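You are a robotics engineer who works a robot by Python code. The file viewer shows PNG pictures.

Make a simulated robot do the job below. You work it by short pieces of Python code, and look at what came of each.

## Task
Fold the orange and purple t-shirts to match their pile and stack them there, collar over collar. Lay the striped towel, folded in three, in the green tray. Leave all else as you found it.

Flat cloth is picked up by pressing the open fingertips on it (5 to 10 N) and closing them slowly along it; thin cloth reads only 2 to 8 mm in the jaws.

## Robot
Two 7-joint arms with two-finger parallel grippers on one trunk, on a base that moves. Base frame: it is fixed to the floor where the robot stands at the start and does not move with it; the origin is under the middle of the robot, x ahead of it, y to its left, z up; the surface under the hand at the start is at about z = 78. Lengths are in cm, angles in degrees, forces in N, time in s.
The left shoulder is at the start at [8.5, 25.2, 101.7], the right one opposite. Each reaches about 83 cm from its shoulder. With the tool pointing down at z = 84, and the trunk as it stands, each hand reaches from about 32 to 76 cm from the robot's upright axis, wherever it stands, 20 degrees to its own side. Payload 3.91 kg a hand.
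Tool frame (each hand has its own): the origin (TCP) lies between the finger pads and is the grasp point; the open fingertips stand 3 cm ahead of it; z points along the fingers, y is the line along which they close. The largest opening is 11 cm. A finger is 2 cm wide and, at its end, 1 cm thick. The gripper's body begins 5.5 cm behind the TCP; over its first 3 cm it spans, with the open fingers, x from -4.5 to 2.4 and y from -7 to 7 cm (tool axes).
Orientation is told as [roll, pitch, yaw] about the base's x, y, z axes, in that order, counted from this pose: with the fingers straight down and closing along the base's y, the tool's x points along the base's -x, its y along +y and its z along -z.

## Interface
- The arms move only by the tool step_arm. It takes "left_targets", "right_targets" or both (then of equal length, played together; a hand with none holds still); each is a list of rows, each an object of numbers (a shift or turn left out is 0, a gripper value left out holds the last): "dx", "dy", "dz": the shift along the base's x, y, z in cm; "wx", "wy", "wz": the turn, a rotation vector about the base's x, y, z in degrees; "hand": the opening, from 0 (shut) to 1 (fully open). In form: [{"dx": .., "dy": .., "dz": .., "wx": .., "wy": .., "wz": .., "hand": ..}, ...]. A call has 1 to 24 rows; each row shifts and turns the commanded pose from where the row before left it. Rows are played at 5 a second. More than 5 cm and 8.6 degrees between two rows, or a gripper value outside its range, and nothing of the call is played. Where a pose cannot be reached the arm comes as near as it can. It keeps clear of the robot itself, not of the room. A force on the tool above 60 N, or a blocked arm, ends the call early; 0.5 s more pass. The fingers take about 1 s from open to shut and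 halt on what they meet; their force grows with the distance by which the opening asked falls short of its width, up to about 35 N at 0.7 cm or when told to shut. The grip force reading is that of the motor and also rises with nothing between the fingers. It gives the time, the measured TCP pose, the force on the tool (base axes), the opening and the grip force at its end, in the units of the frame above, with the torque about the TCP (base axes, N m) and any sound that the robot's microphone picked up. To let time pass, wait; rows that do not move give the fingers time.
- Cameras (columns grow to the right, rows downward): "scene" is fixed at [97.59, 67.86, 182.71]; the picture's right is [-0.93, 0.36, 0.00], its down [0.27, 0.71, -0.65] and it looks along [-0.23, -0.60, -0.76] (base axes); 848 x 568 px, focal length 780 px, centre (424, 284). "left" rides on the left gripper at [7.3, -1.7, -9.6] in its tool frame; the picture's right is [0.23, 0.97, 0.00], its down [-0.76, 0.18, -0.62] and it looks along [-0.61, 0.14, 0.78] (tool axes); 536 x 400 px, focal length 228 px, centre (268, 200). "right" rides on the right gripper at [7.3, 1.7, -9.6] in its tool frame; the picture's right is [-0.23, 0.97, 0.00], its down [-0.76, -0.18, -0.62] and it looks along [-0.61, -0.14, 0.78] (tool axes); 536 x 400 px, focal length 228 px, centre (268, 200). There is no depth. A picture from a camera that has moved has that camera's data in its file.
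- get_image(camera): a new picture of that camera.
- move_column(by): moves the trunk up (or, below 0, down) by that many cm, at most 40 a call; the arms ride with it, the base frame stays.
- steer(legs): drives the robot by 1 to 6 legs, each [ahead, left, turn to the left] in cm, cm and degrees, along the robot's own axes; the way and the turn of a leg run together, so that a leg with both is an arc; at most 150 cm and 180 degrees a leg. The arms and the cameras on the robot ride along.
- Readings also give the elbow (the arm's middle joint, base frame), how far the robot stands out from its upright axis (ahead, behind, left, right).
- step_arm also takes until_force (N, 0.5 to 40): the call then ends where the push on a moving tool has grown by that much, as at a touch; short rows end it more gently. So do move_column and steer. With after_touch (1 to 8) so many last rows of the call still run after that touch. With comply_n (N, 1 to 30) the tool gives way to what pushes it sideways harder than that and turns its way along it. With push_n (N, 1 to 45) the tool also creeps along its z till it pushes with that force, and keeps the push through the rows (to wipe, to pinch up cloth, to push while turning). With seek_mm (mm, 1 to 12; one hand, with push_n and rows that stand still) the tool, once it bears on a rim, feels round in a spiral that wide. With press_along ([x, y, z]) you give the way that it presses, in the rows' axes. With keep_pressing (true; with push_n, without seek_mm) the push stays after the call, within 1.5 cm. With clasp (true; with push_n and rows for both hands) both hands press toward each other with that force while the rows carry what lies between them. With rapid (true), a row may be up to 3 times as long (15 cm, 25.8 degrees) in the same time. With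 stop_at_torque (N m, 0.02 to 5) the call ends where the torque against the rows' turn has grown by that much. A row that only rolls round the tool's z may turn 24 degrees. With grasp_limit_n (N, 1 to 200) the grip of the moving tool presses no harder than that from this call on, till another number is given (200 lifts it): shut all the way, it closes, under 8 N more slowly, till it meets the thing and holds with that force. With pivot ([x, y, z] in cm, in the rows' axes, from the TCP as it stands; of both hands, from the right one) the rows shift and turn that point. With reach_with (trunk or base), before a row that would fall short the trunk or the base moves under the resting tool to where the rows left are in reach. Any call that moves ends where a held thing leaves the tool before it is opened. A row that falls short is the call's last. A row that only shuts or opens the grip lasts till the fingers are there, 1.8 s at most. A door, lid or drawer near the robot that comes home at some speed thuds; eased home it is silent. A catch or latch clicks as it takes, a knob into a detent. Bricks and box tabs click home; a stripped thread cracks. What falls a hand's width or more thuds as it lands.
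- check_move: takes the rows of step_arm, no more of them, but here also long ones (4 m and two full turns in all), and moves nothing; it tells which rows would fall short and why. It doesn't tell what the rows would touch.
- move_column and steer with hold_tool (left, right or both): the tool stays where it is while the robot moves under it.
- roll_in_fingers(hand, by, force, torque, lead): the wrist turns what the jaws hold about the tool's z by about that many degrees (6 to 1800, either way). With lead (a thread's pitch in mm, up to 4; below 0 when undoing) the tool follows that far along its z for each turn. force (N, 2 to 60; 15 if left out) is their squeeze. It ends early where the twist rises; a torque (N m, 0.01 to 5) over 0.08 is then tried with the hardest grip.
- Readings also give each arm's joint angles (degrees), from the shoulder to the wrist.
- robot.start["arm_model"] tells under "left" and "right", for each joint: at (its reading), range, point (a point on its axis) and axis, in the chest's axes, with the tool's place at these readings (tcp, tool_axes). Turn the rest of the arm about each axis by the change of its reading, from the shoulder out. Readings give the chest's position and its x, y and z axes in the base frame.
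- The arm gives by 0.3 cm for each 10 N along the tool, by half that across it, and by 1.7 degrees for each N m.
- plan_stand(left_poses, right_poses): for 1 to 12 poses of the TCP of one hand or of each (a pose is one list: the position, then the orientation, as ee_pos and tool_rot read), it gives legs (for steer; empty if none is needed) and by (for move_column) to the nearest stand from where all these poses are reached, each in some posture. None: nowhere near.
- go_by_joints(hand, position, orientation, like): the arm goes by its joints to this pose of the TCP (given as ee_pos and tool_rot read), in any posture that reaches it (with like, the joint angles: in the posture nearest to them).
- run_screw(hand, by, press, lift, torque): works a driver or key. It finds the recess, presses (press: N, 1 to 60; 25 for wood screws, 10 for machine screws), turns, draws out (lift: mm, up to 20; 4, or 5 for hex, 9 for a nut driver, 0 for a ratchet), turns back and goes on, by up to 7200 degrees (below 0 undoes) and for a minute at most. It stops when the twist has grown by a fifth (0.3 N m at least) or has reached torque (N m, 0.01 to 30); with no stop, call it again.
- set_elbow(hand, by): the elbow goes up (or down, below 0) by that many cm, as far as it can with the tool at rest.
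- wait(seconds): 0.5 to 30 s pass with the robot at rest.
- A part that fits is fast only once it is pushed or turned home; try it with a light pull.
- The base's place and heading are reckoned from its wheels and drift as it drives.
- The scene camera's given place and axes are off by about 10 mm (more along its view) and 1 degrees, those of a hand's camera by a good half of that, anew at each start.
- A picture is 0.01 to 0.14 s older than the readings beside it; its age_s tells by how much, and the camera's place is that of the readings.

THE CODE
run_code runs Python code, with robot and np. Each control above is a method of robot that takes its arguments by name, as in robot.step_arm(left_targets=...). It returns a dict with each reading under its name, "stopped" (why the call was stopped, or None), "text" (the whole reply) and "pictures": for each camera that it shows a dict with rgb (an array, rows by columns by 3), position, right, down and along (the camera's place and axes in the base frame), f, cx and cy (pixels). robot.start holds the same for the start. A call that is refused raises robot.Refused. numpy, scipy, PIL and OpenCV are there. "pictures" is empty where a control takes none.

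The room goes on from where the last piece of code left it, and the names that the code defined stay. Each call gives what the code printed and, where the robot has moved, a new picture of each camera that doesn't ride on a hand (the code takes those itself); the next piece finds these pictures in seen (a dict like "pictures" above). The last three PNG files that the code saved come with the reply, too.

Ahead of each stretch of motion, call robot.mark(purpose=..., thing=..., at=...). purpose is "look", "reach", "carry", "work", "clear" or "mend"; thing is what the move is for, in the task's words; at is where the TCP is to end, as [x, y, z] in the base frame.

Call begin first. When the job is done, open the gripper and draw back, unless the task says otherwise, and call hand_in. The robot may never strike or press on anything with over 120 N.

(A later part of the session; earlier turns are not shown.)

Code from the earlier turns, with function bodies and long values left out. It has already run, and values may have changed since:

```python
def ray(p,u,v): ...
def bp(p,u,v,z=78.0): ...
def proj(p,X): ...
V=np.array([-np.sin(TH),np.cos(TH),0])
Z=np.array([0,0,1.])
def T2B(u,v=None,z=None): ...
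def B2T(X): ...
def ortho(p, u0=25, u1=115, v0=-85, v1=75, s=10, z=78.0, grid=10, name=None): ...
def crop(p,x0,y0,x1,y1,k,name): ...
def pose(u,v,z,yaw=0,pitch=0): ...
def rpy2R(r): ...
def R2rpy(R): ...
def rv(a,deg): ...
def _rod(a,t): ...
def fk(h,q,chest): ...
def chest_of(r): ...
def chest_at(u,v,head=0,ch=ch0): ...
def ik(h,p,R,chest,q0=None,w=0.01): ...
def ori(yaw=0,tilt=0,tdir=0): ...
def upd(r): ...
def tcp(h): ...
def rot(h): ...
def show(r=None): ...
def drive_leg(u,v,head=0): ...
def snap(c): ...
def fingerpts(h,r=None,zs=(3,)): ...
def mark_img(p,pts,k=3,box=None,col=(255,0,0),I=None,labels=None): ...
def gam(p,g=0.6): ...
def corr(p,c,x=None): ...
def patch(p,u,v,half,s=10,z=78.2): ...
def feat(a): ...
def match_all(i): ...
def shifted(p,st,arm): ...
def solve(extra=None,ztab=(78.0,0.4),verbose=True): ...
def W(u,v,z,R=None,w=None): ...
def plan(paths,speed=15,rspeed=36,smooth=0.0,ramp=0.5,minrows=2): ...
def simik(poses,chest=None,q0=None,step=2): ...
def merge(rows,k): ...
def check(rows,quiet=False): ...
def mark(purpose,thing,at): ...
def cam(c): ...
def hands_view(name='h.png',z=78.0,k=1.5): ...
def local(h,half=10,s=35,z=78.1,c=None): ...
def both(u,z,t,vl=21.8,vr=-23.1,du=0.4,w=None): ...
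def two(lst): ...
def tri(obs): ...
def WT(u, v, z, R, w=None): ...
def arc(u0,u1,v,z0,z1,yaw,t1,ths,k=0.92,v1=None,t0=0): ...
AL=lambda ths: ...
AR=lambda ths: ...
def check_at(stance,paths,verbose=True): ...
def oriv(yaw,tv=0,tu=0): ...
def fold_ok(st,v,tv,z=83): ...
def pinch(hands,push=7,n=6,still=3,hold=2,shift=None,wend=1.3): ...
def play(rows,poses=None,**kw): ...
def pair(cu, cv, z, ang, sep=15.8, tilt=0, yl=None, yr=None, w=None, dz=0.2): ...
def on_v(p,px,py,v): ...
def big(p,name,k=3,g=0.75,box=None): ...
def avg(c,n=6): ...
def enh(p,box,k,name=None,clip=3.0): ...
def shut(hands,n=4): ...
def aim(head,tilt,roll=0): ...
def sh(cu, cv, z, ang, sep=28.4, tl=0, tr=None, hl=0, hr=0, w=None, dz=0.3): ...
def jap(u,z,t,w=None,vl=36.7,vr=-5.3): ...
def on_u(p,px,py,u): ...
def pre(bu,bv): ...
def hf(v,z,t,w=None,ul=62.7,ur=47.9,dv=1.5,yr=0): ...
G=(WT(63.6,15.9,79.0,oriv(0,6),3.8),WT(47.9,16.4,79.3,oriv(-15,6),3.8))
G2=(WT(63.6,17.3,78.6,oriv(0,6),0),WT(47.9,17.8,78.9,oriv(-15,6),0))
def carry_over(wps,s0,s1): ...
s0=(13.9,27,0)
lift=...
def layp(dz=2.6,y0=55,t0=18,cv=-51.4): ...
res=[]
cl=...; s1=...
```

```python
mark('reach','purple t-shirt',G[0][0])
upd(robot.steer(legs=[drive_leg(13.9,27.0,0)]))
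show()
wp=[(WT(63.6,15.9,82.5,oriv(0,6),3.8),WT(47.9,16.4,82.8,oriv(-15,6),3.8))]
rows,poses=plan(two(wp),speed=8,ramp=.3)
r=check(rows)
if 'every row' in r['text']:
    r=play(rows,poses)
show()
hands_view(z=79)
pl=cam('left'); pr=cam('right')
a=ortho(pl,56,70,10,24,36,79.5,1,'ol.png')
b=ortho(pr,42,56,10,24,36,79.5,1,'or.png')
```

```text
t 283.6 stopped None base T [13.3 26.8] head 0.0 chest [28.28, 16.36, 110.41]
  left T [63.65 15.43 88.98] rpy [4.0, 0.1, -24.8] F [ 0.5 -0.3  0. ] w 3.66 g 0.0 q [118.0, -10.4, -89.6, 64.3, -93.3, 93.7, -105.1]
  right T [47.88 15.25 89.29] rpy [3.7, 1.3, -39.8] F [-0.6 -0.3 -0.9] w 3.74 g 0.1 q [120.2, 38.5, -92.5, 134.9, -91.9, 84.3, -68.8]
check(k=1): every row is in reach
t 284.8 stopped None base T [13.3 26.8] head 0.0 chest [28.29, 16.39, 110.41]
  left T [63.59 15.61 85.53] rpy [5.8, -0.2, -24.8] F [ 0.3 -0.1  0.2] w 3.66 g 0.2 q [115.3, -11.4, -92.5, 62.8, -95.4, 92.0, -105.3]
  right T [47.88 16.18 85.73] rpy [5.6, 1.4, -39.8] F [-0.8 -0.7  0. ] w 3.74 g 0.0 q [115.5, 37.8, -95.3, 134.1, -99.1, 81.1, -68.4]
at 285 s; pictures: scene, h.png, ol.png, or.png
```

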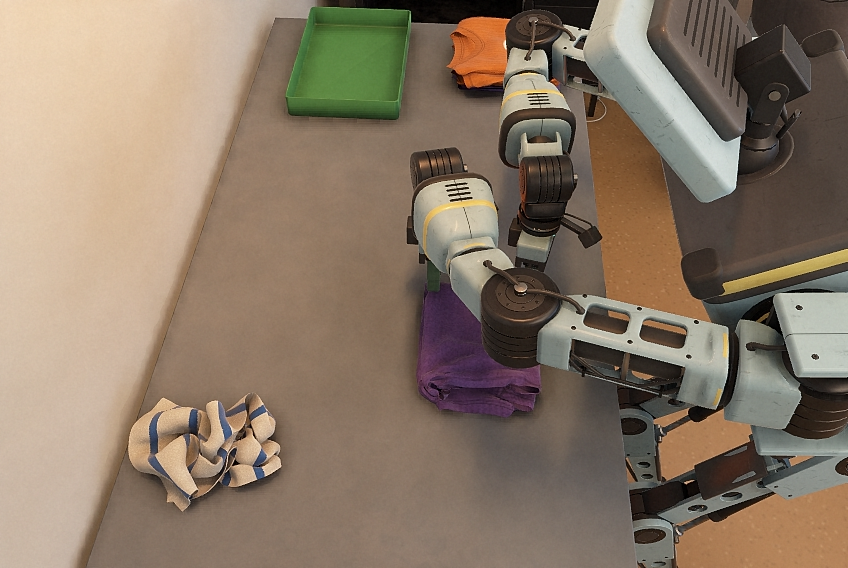

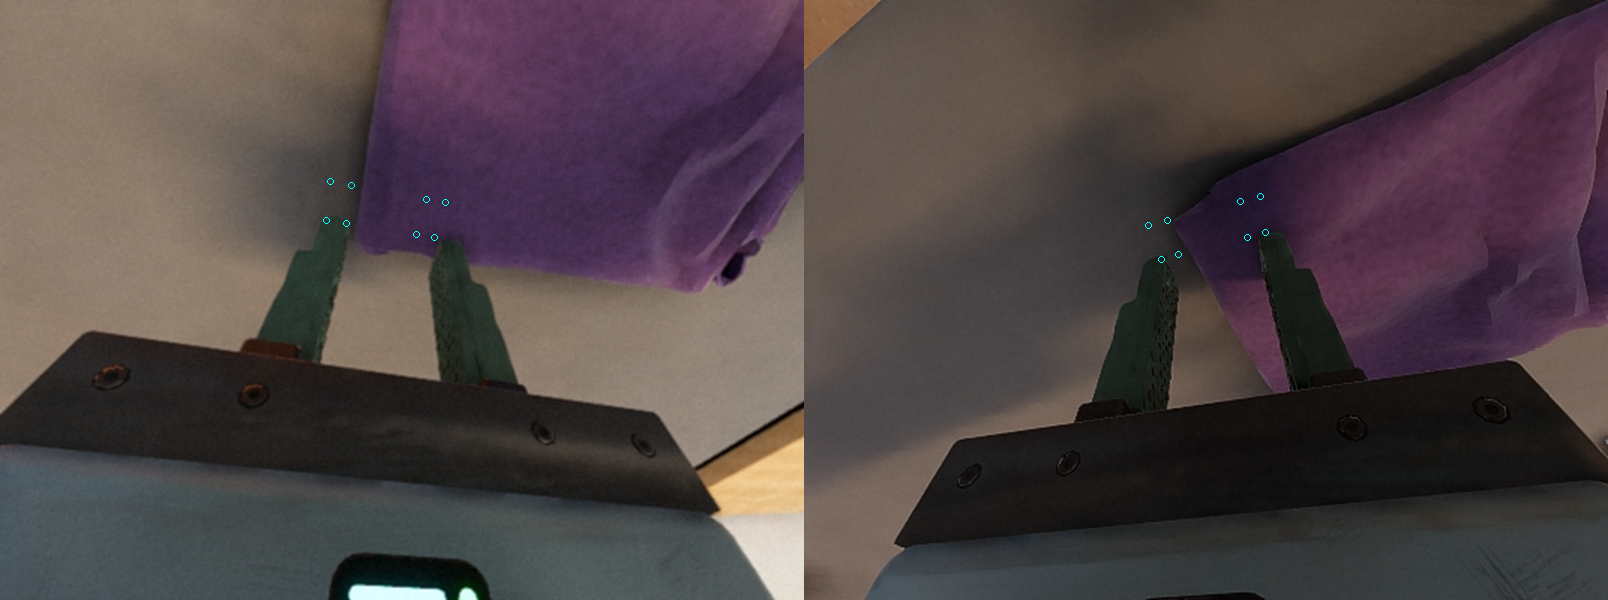

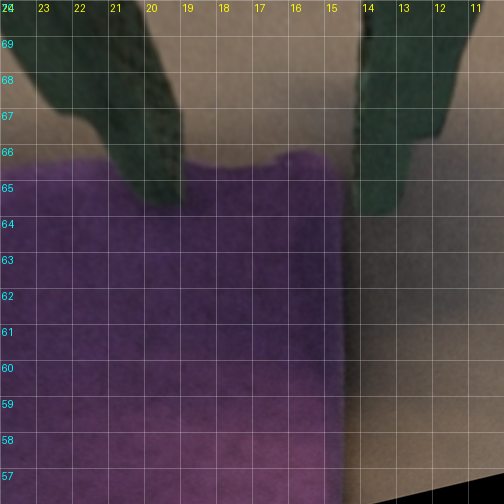

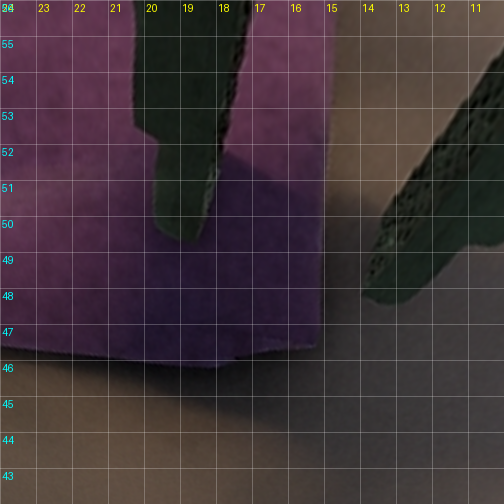

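```python
G=(WT(63.7,15.65,79.0,oriv(0,6),3.8),WT(47.9,16.2,79.3,oriv(-15,6),3.8))
rows,poses=plan(two([G]),speed=7,ramp=.3)
r=check(rows)
if 'every row' in r['text']:
    r=play(rows,poses)
    r=pinch(['left','right'],push=8,n=7,still=4,hold=3,shift={'left':1.4*V,'right':1.4*V},wend=1.6)
show()
hands_view(z=79)
```

```text
check(k=1): every row is in reach
t 289.1 stopped None base T [13.3 26.8] head 0.0 chest [28.21, 16.42, 110.41]
  left T [63.57 16.61 81.82] rpy [6.2, 0.1, -25.2] F [-1.  -2.2  7. ] w 0.74 g 24.2 q [112.1, -10.3, -95.0, 63.0, -97.1, 89.3, -106.1]
  right T [47.89 17.27 82.05] rpy [6.2, 1.5, -40.0] F [ 0.6 -2.4  7.2] w 0.53 g 24.9 q [110.6, 35.7, -97.9, 131.6, -105.7, 78.9, -67.8]
at 289 s; pictures: scene, h.png
```

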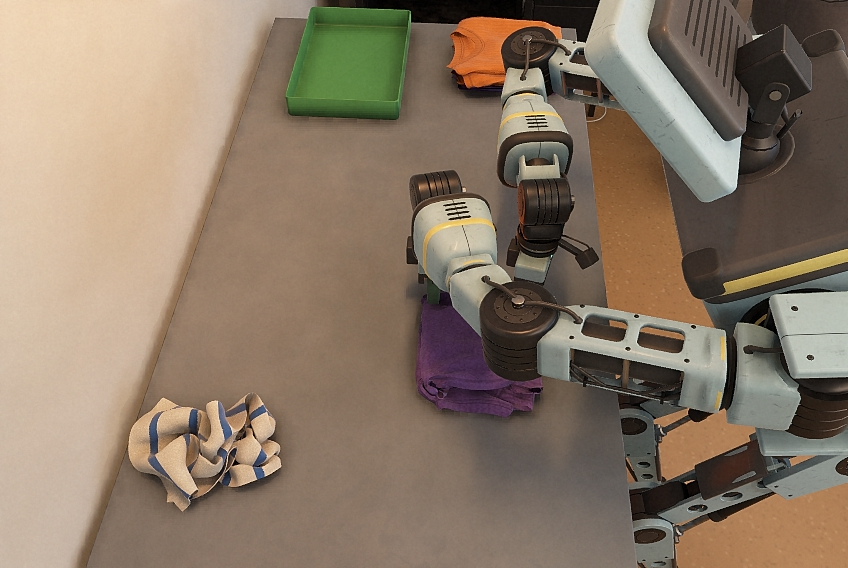

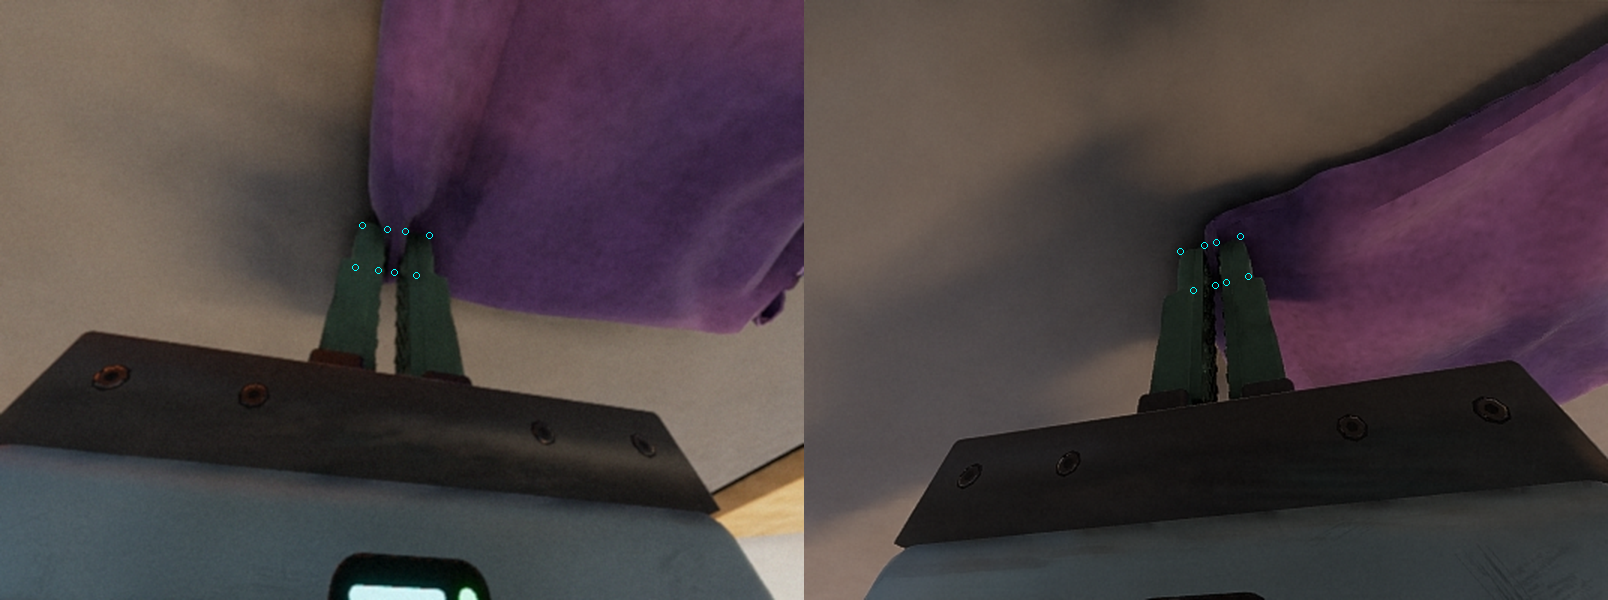

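```python
s0=(13.3,26.8,0); s1=(3.2,-62.5,16)
for y0 in (62,59,56):
    top=pair(68.5,-51.4,111,90,tilt=22,yr=y0)
    last=carry_over([top],s1,s0)[0]
    lift=[pair(55.8,19.5,84,0),pair(55.8,24,92,0),pair(56.5,29,100,5),pair(60,31,106,20,tilt=6),pair(68,27,109.5,45,tilt=14,yr=26),last]
    print(y0,[B2T(w[0]+3*w[1][:,2]).round(1) for w in last])
    check_at(s0,two(lift))
    check_at(s1,two(carry_over(lift[1:],s0,s1)+layp(2.6,y0,22)))
```

```text
62 [array([ 81.3,  27.1, 111. ]), array([ 77. ,  11.9, 111.2])]
(13.3, 26.8, 0) right hand would fall short: row 6 (row 6: joint 7 at its end (1 is at the shoulder); short by 1.1 cm and 1.0 degrees; another posture of the arm reaches the last pose; with reach_with the robot looks for a place from which the rows are in reach)
(3.2, -62.5, 16) right hand would fall short: row 5, 6 (row 5: joint 7 at its end (1 is at the shoulder); short by 1.1 cm and 1.0 degrees; another posture of the arm reaches the last pose; with reach_with the robot looks for a place from which the rows are in reach)
59 [array([ 81.3,  27.1, 111. ]), array([ 77. ,  11.9, 111.2])]
(13.3, 26.8, 0) every row is in reach
(3.2, -62.5, 16) every row is in reach
56 [array([ 81.3,  27.1, 111. ]), array([ 77. ,  11.9, 111.2])]
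(13.3, 26.8, 0) every row is in reach
(3.2, -62.5, 16) every row is in reach
at 289 s; pictures: scene
```

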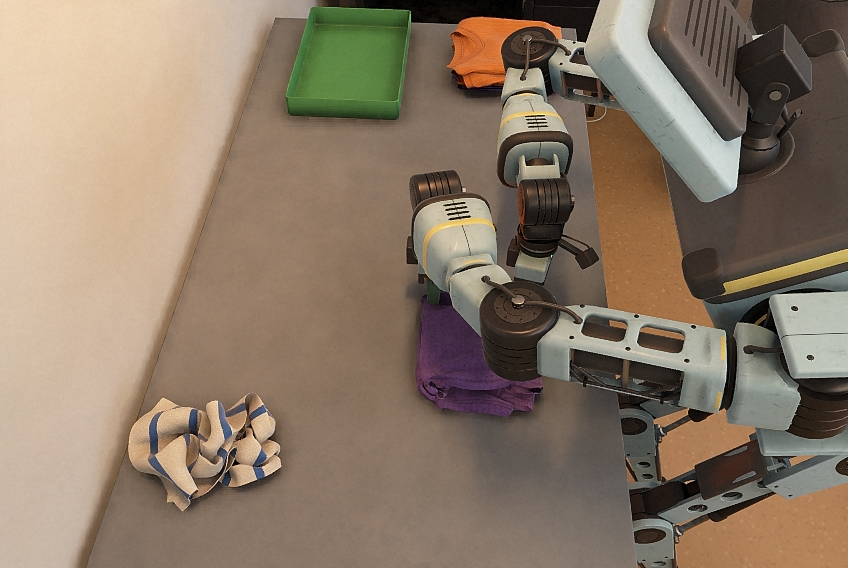

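```python
y0=58
top=pair(68.5,-51.4,111,90,tilt=22,yr=y0)
last=carry_over([top],s1,s0)[0]
lift=[pair(55.8,19.5,84,0),pair(55.8,24.5,92,0),pair(56.5,30,100,5),pair(60,31.5,106,20,tilt=6),pair(68,27,109.5,45,tilt=14,yr=26),last]
rows,poses=plan(two(lift),speed=[9,13,13,13,13,13],rspeed=30,smooth=.25)
simik(poses)
r=check(rows)
if 'every row' in r['text']:
    mark('carry','purple t-shirt',T2B(39.5,-43.5,88.5))
    r=play(rows,poses)
show()
p=cam('scene')
enh(p,(220,40,520,360),3,'e.png')
hands_view(z=84)
```

```text
left rows 28 end q [139.  -1. -80.  44. -95.  91. -61.] elbow [ 52.  49. 121.] bad []
right rows 28 end q [ 146.   22.  -92.   75.  -90.   95. -170.] elbow [ 49.  -8. 123.] bad [(28, np.float64(0.4), np.float64(0.9)), (28, np.float64(0.4), np.float64(0.9))]
check(k=2): every row is in reach
t 295.8 stopped None base T [13.3 26.8] head 0.0 chest [28.31, 16.39, 110.46]
  left T [ 80.4   27.5  113.36] rpy [-21.8, 0.0, 49.2] F [ 0.  -0.3 -0.2] w 0.65 g 20.5 q [139.7, -0.3, -83.5, 44.3, -91.6, 89.4, -60.2]
  right T [ 75.88  12.18 113.62] rpy [-19.1, -11.0, 19.2] F [-0.5  0.1 -0.8] w 0.39 g 35.4 q [141.2, 21.7, -84.8, 73.8, -95.4, 99.9, -171.9]
at 296 s; pictures: scene, e.png, h.png
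```

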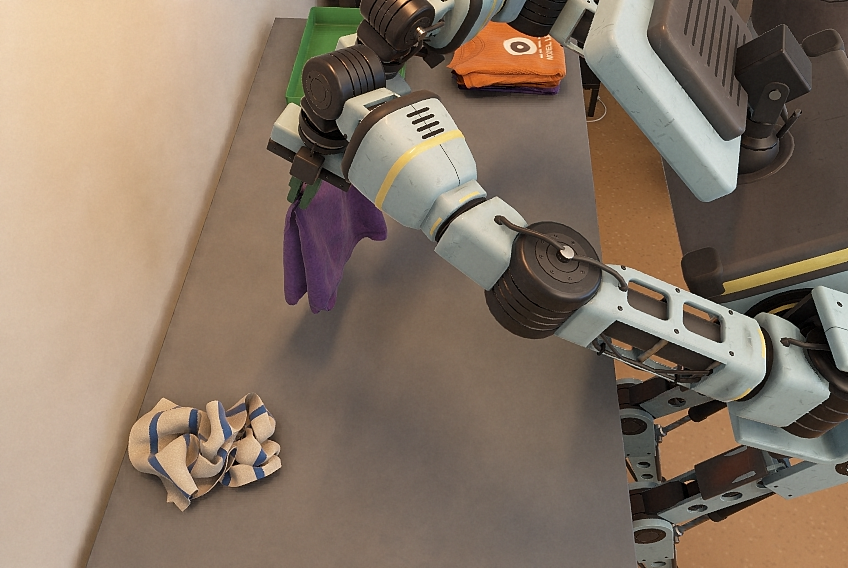

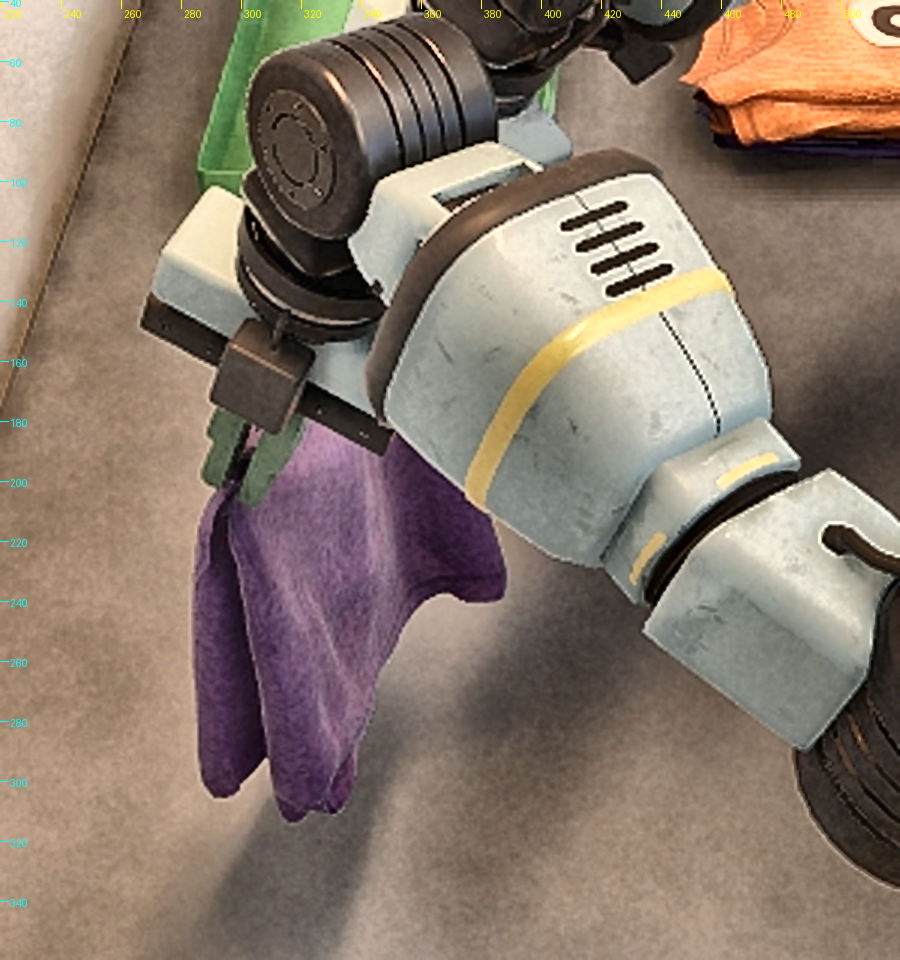

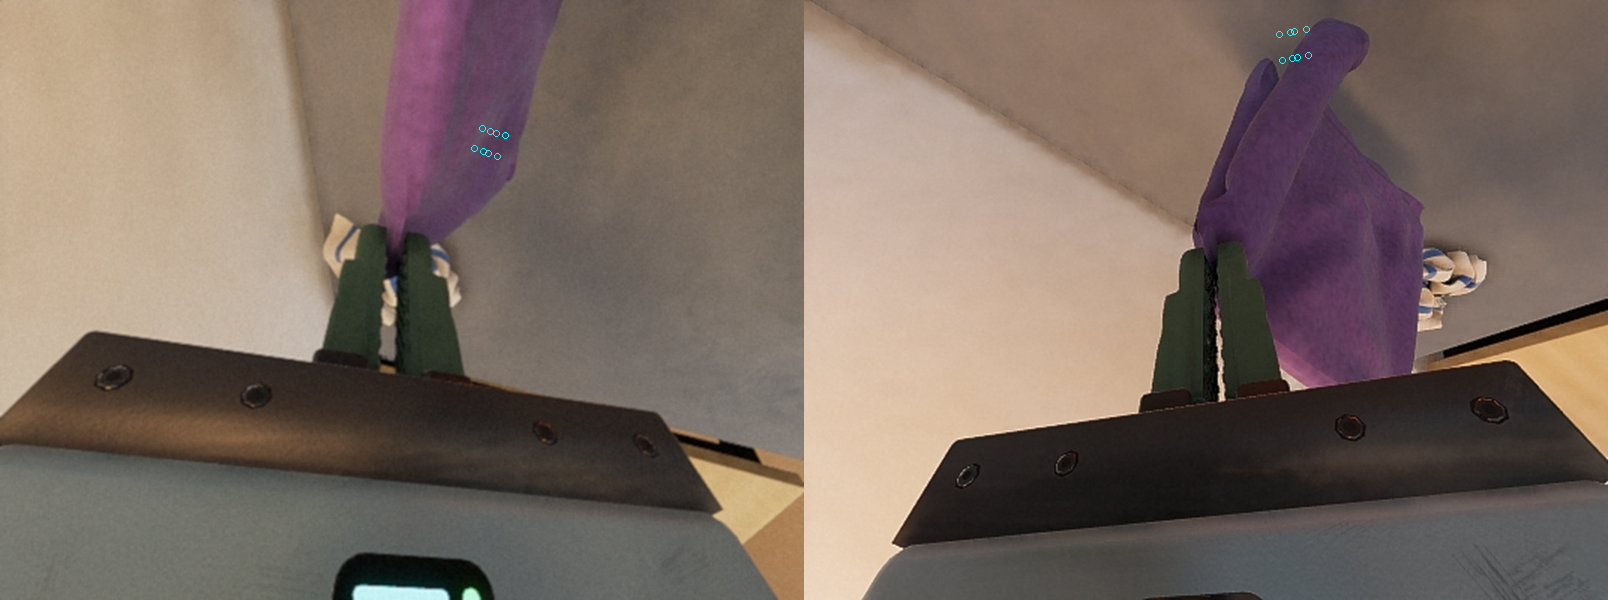

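```python
leg=drive_leg(*s1); print(leg)
r=upd(robot.steer(legs=[leg]))
show()
p=cam('scene')
enh(p,(340,0,620,140),5,'e.png')
hands_view(z=84)
```

```text
[-22.508839872250764, -87.33251881514947, 16.0]
t 304.5 stopped None base T [  1.5 -63.1] head 13.8 chest [-19.83, -58.73, 110.48]
  left T [ 66.34 -45.92 113.41] rpy [-21.8, 0.0, 63.3] F [0.3 0.3 0.2] w 0.65 g 20.4 q [139.7, -0.3, -83.5, 44.3, -91.6, 89.4, -60.3]
  right T [ 65.69 -61.84 113.62] rpy [-19.1, -11.1, 33.2] F [-0.7 -0.6 -0.9] w 0.37 g 34.7 q [141.2, 21.7, -84.8, 73.9, -95.4, 99.9, -171.8]
at 305 s; pictures: scene, e.png, h.png
```

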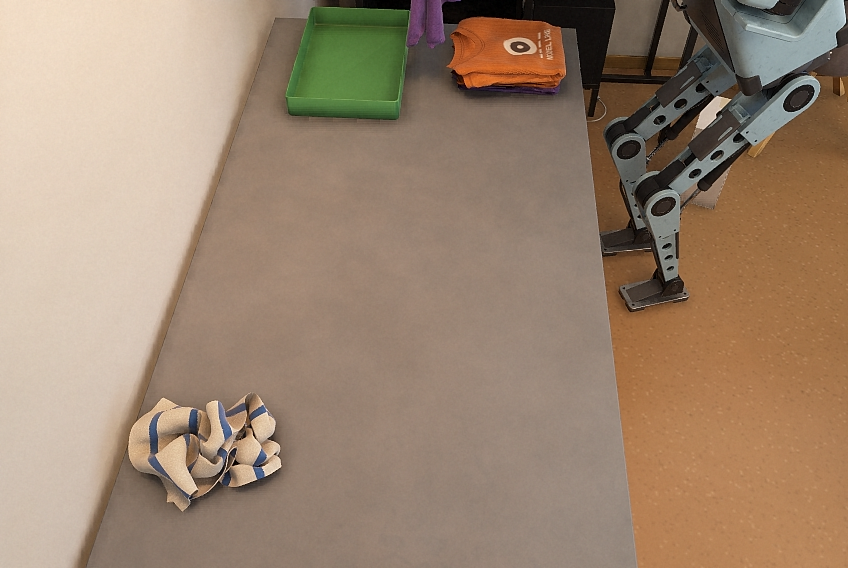

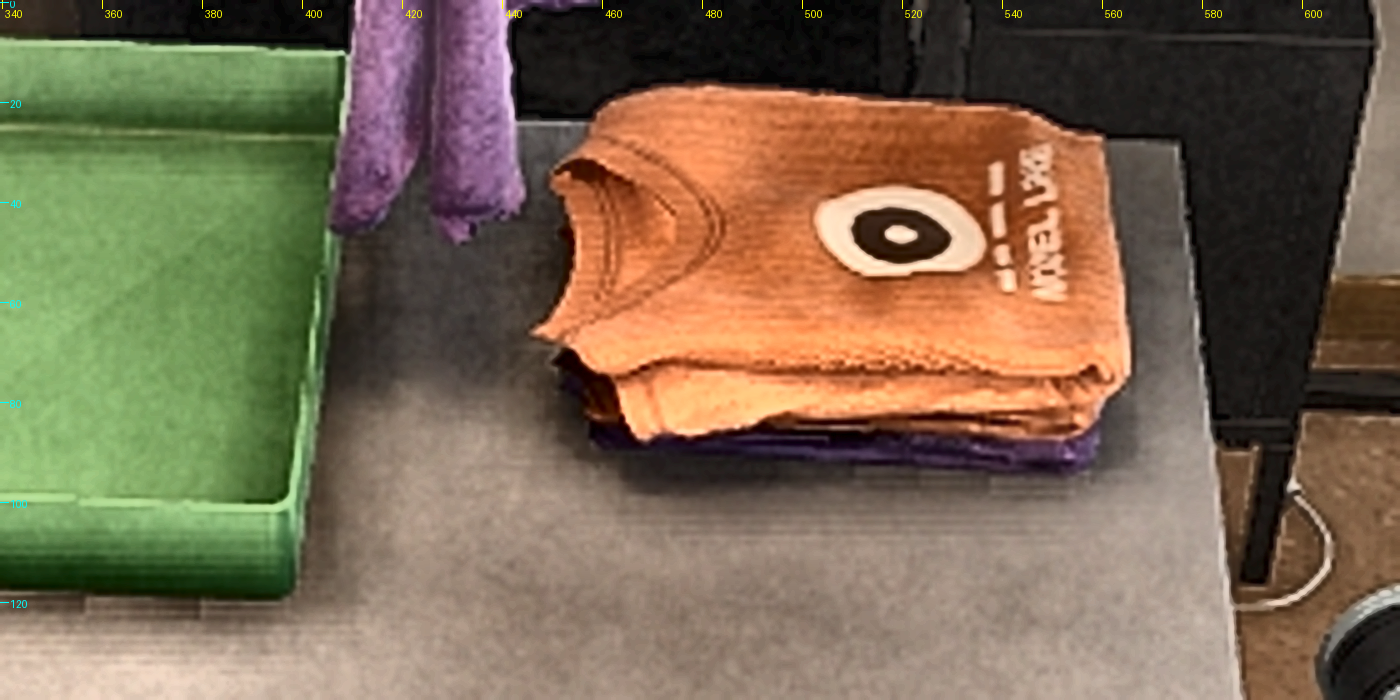

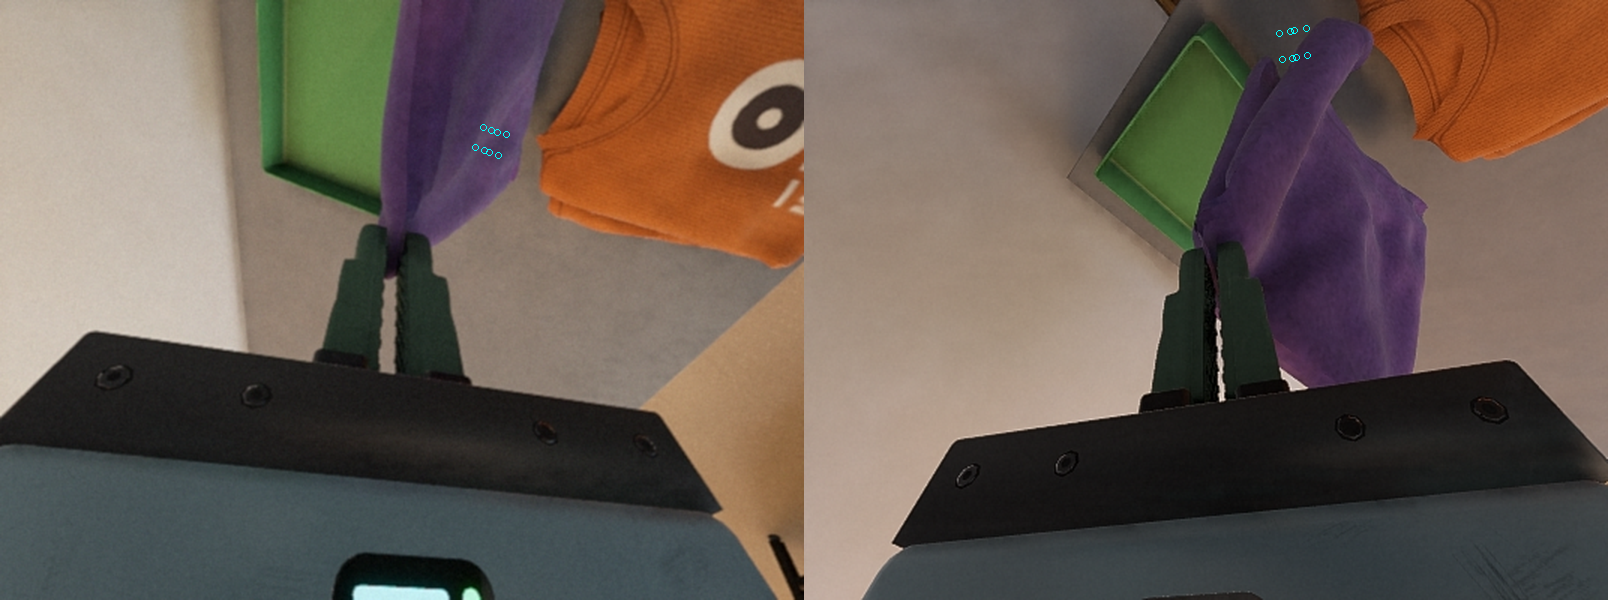

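```python
pl=cam('left'); pr=cam('right')
enh(pl,(300,0,536,200),4,'e.png')
enh(pr,(320,0,536,200),4,'e2.png')
ortho(pl,36,76,-70,-34,20,84,1,'ol.png')
```

```text
at 305 s; pictures: e.png, e2.png, ol.png
```

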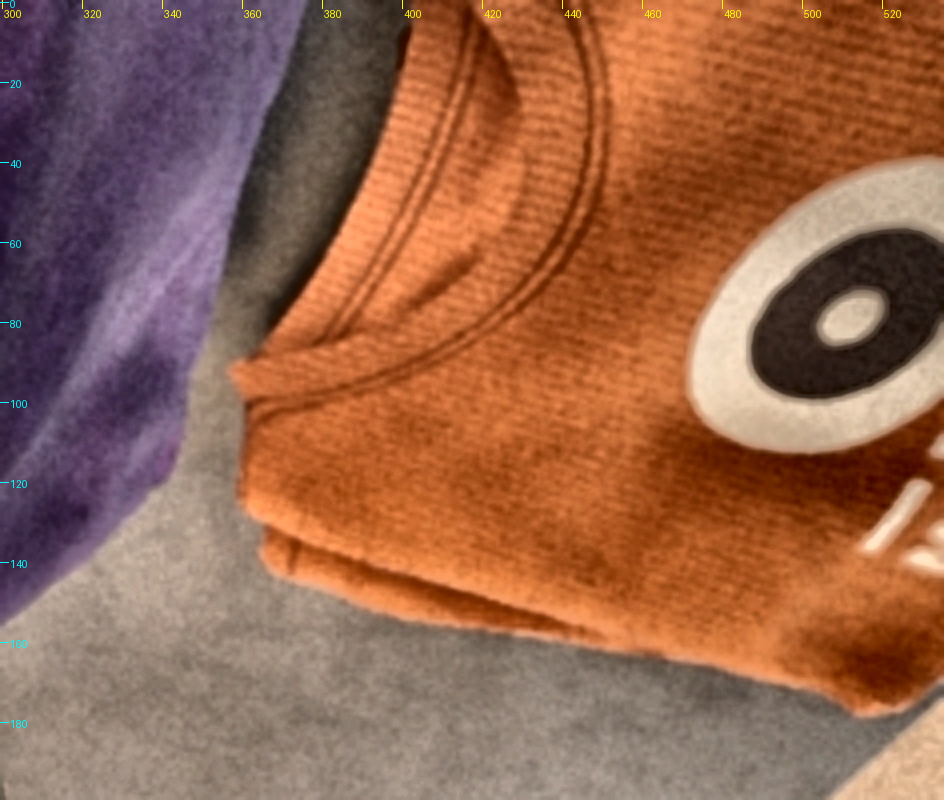

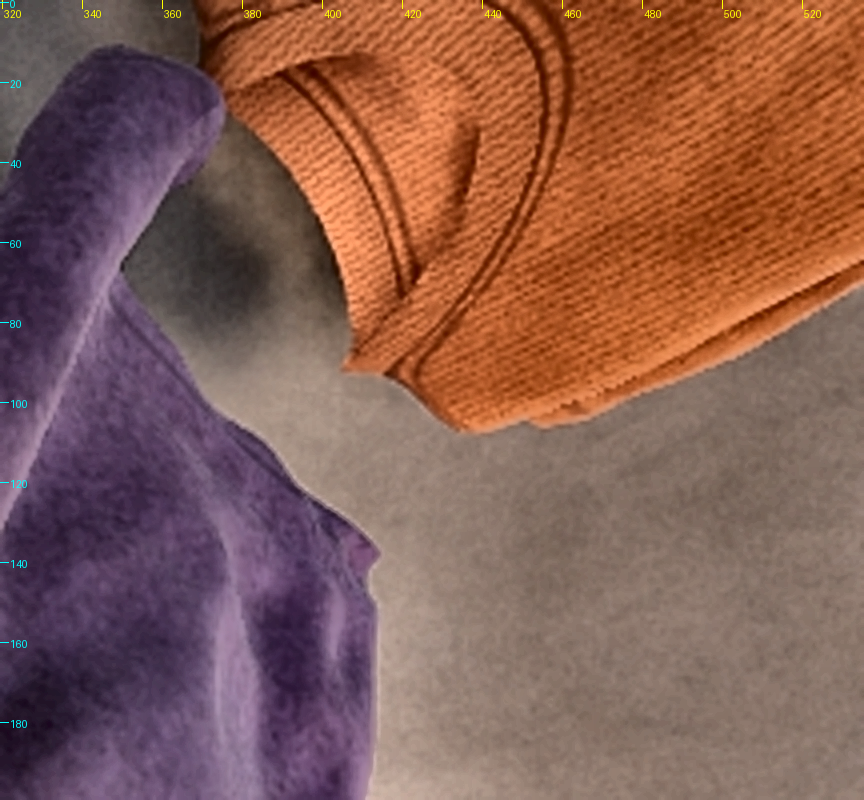

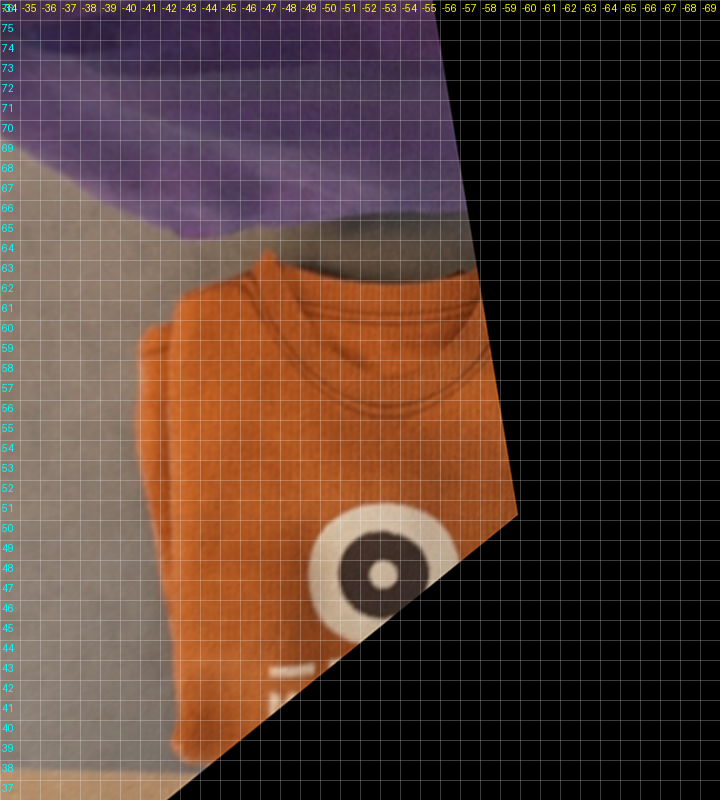

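```python
print('left collar tip',tri([(pl,357,92),(pr,405.5,91.5)]),tri([(pl,357,92),(p,446,66)]),tri([(pr,405.5,91.5),(p,446,66)]))
print('logo',tri([(pl,512.5,79),(p,519.5,46.3)]))
print('shoulder corner',tri([(pl,360,127),(pr,434,107)]))
print('collar front',tri([(pl,449.5,33),(pr,457,35)]))
print('right collar tip',tri([(pr,372,25),(p,450,35.5)]))
print('purple hem tip',tri([(pl,343,115),(pr,414,138)]),tri([(pr,414,138),(p,431,47)]))
print('fold corner',tri([(pl,522,176),(p,565,75)]))
for px in [(408,46),(415,43),(431,47),(444,41)]: print(px,on_v(p,*px,-45).round(1) if hasattr(on_v(p,*px,-45),'round') else on_v(p,*px,-45))
```

```text
left collar tip (array([ 63.5, -47.2,  82.5]), array([0.14, 0.14])) (array([ 63.8, -46.9,  81.2]), array([0.43, 0.43])) (array([ 64.1, -46.7,  81.3]), array([0.19, 0.19]))
logo (array([ 47.5, -53.1,  83.2]), array([0.59, 0.59]))
shoulder corner (array([ 61.3, -43. ,  83.6]), array([0.4, 0.4]))
collar front (array([ 57.2, -55. ,  92.7]), array([0.66, 0.66]))
right collar tip (array([ 63.4, -57.9,  81.9]), array([0.49, 0.49]))
purple hem tip (array([ 64. , -45.6,  91.7]), array([0., 0.])) (array([ 66.2, -42.9,  88.2]), array([1.27, 1.27]))
fold corner (array([ 38.1, -42.9,  83. ]), array([0.36, 0.36]))
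(408, 46) [ 72.5 -45.   87.1]
(415, 43) [ 71.  -45.   87.9]
(431, 47) [ 67.5 -45.   87.1]
(444, 41) [ 64.8 -45.   88.6]
at 305 s; pictures: none, as the robot has not moved
```

```python
cv=-53.2; dz=1.5
lp=[pair(67,cv,106.8+dz,89,tilt=22,yr=57),pair(64.5,cv,103.7+dz,90,tilt=21,yr=61),pair(60,cv,100.8+dz,90,tilt=19,yr=68),pair(56,cv,97.3+dz,90,tilt=18,yr=72),pair(49,cv,91.3+dz,90,tilt=19,yr=75),pair(44.5,cv,86.5+dz,90,tilt=22,yr=75),pair(41.2,cv,84.0+dz,90,tilt=24,yr=75)]
rows,poses=plan(two(lp),speed=10,smooth=.2)
simik(poses)
r=check(rows)
if 'every row' in r['text']:
    r=play(rows,poses)
show()
p=cam('scene')
enh(p,(400,0,620,120),6,'e.png')
hands_view(z=85)
```

```text
left rows 22 end q [ 120.   32.  -98.  132. -120.   84.   -0.] elbow [ 28. -15. 109.] bad []
right rows 22 end q [ 128.   21. -105.  134. -112.   91. -126.] elbow [ 48. -87. 113.] bad [(0, np.float64(0.4), np.float64(0.7))]
check(k=1): every row is in reach
t 309.9 stopped None base T [  1.5 -63.1] head 13.8 chest [-19.8, -58.69, 110.5]
  left T [ 40.09 -45.23  88.25] rpy [-23.9, 0.0, 64.9] F [ 0.8 -0.1  1.1] w 0.66 g 21.6 q [119.9, 31.9, -97.8, 132.3, -119.5, 83.4, -0.8]
  right T [ 39.99 -61.09  88.43] rpy [-23.2, -6.1, 51.4] F [ 0.3 -0.3  0. ] w 0.36 g 34.6 q [121.5, 22.2, -99.0, 134.3, -114.3, 97.2, -128.8]
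at 310 s; pictures: scene, e.png, h.png
```

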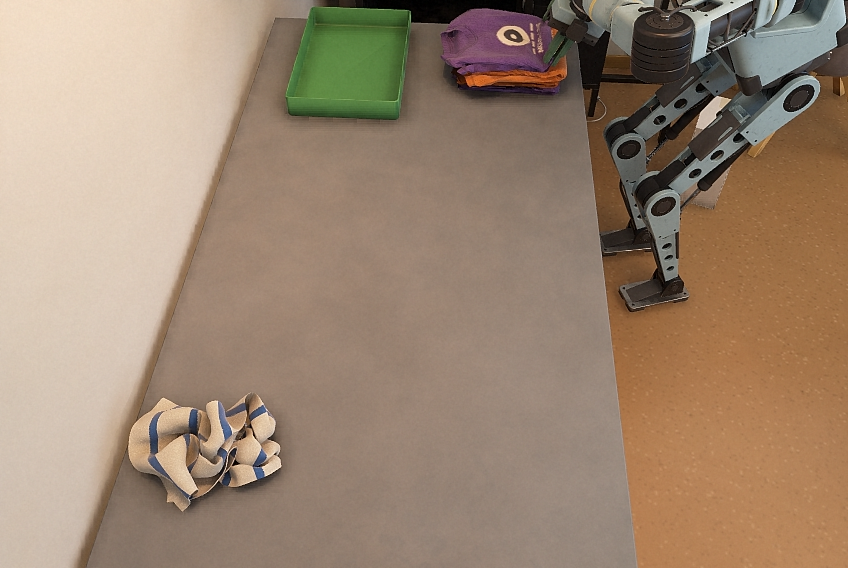

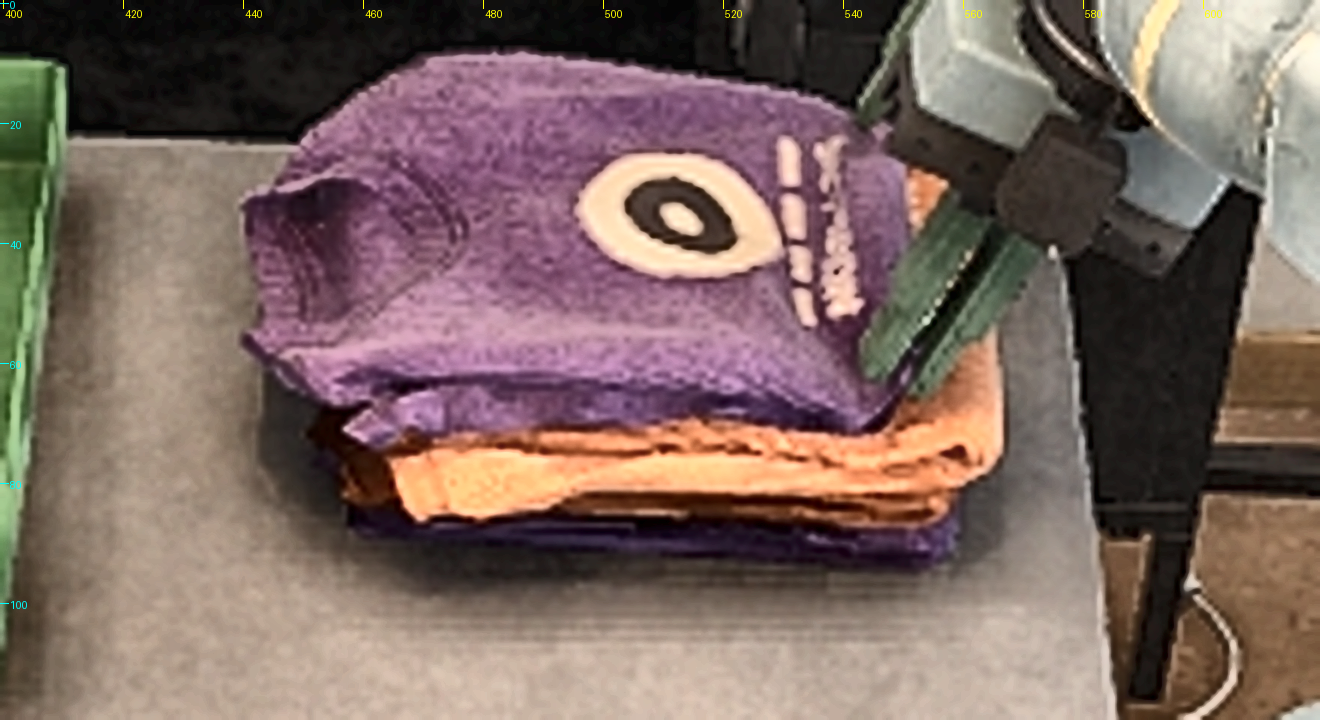

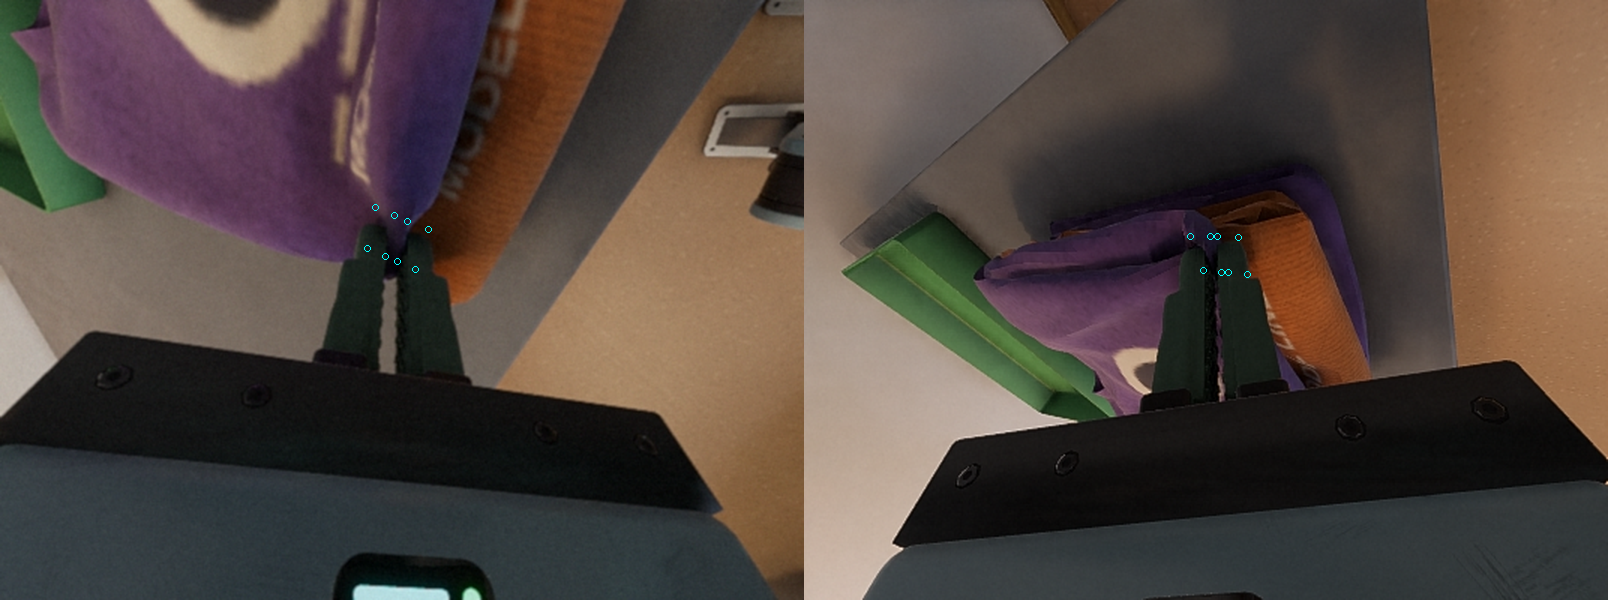

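```python
lp=[pair(39.6,cv,85.2,90,tilt=24,yr=75)]
rows,poses=plan(two(lp),speed=4,ramp=.3)
r=check(rows)
if 'every row' in r['text']:
    r=play(rows,poses)
p=cam('scene')
enh(p,(400,0,620,120),6,'e.png')
lp=[pair(39.2,cv,85.4,90,tilt=22,yr=75,w=3.0),pair(38.6,cv,88,90,tilt=18,yr=75,w=3.4),pair(41,cv,97,90,tilt=12,yr=70,w=3.6)]
rows,poses=plan(two(lp),speed=[3,8,14],smooth=.1)
r=check(rows)
show()
```

```text
check(k=1): every row is in reach
check(k=1): every row is in reach
t 311.4 stopped None base T [  1.5 -63.1] head 13.8 chest [-19.79, -58.69, 110.47]
  left T [ 38.32 -45.29  87.97] rpy [-24.1, 0.1, 65.3] F [1.1 0.3 1.3] w 0.66 g 21.2 q [119.8, 32.1, -98.7, 135.7, -120.7, 84.6, 2.6]
  right T [ 38.44 -61.05  88.12] rpy [-23.2, -6.1, 51.3] F [ 0.6 -0.3 -0.3] w 0.37 g 34.6 q [120.9, 20.4, -99.2, 136.0, -114.4, 98.6, -125.4]
at 312 s; pictures: scene, e.png
```

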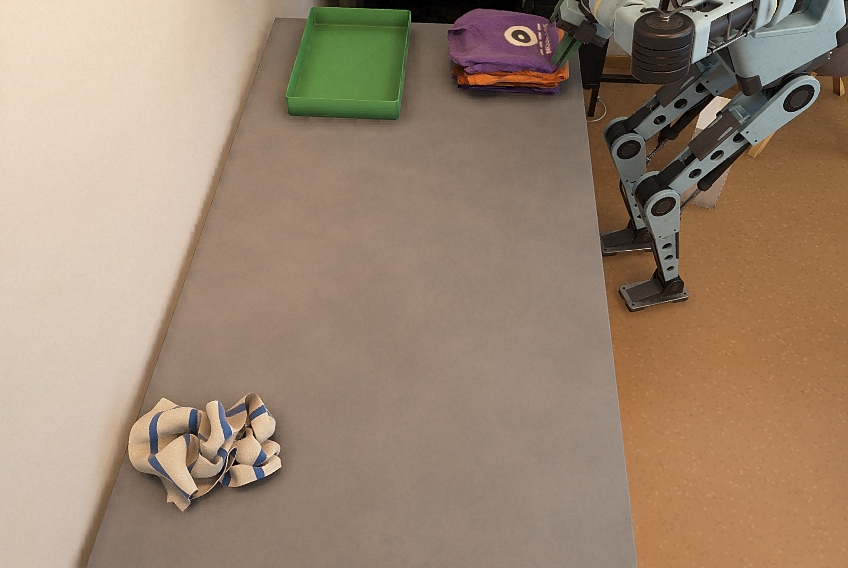

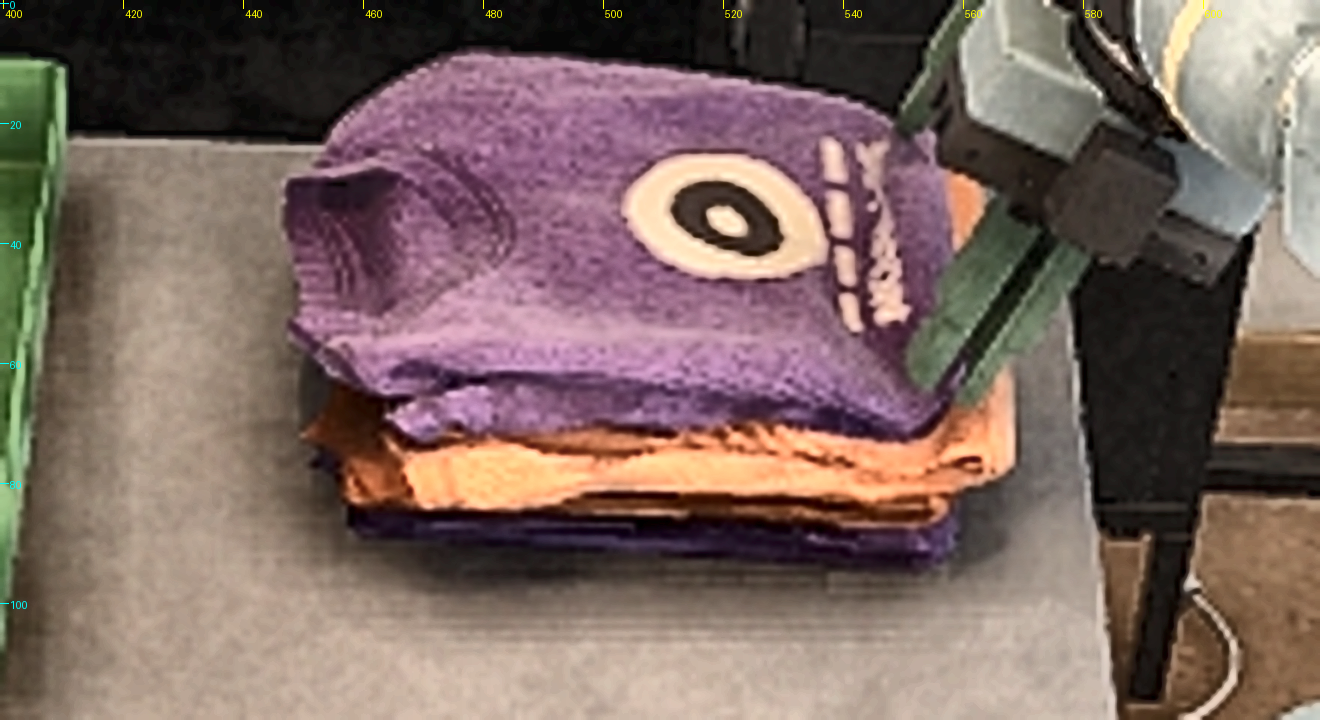

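```python
mark('clear','purple t-shirt',lp[-1][0][0])
r=play(rows,poses)
show()
p=cam('scene')
enh(p,(400,0,620,120),6,'e.png')
hands_view(z=85)
```

```text
t 314.0 stopped None base T [  1.5 -63.1] head 13.8 chest [-19.8, -58.69, 110.48]
  left T [ 40.38 -45.26  99.9 ] rpy [-12.0, 0.0, 65.1] F [0.1 0.3 0. ] w 3.48 g 0.0 q [131.5, 30.2, -84.8, 122.1, -87.6, 91.5, -11.8]
  right T [ 40.36 -61.06 100.17] rpy [-11.4, -3.8, 45.5] F [-0.4 -0.3 -0.9] w 3.67 g 0.0 q [129.5, 25.8, -80.7, 126.5, -86.1, 101.0, -135.4]
at 314 s; pictures: scene, e.png, h.png
```

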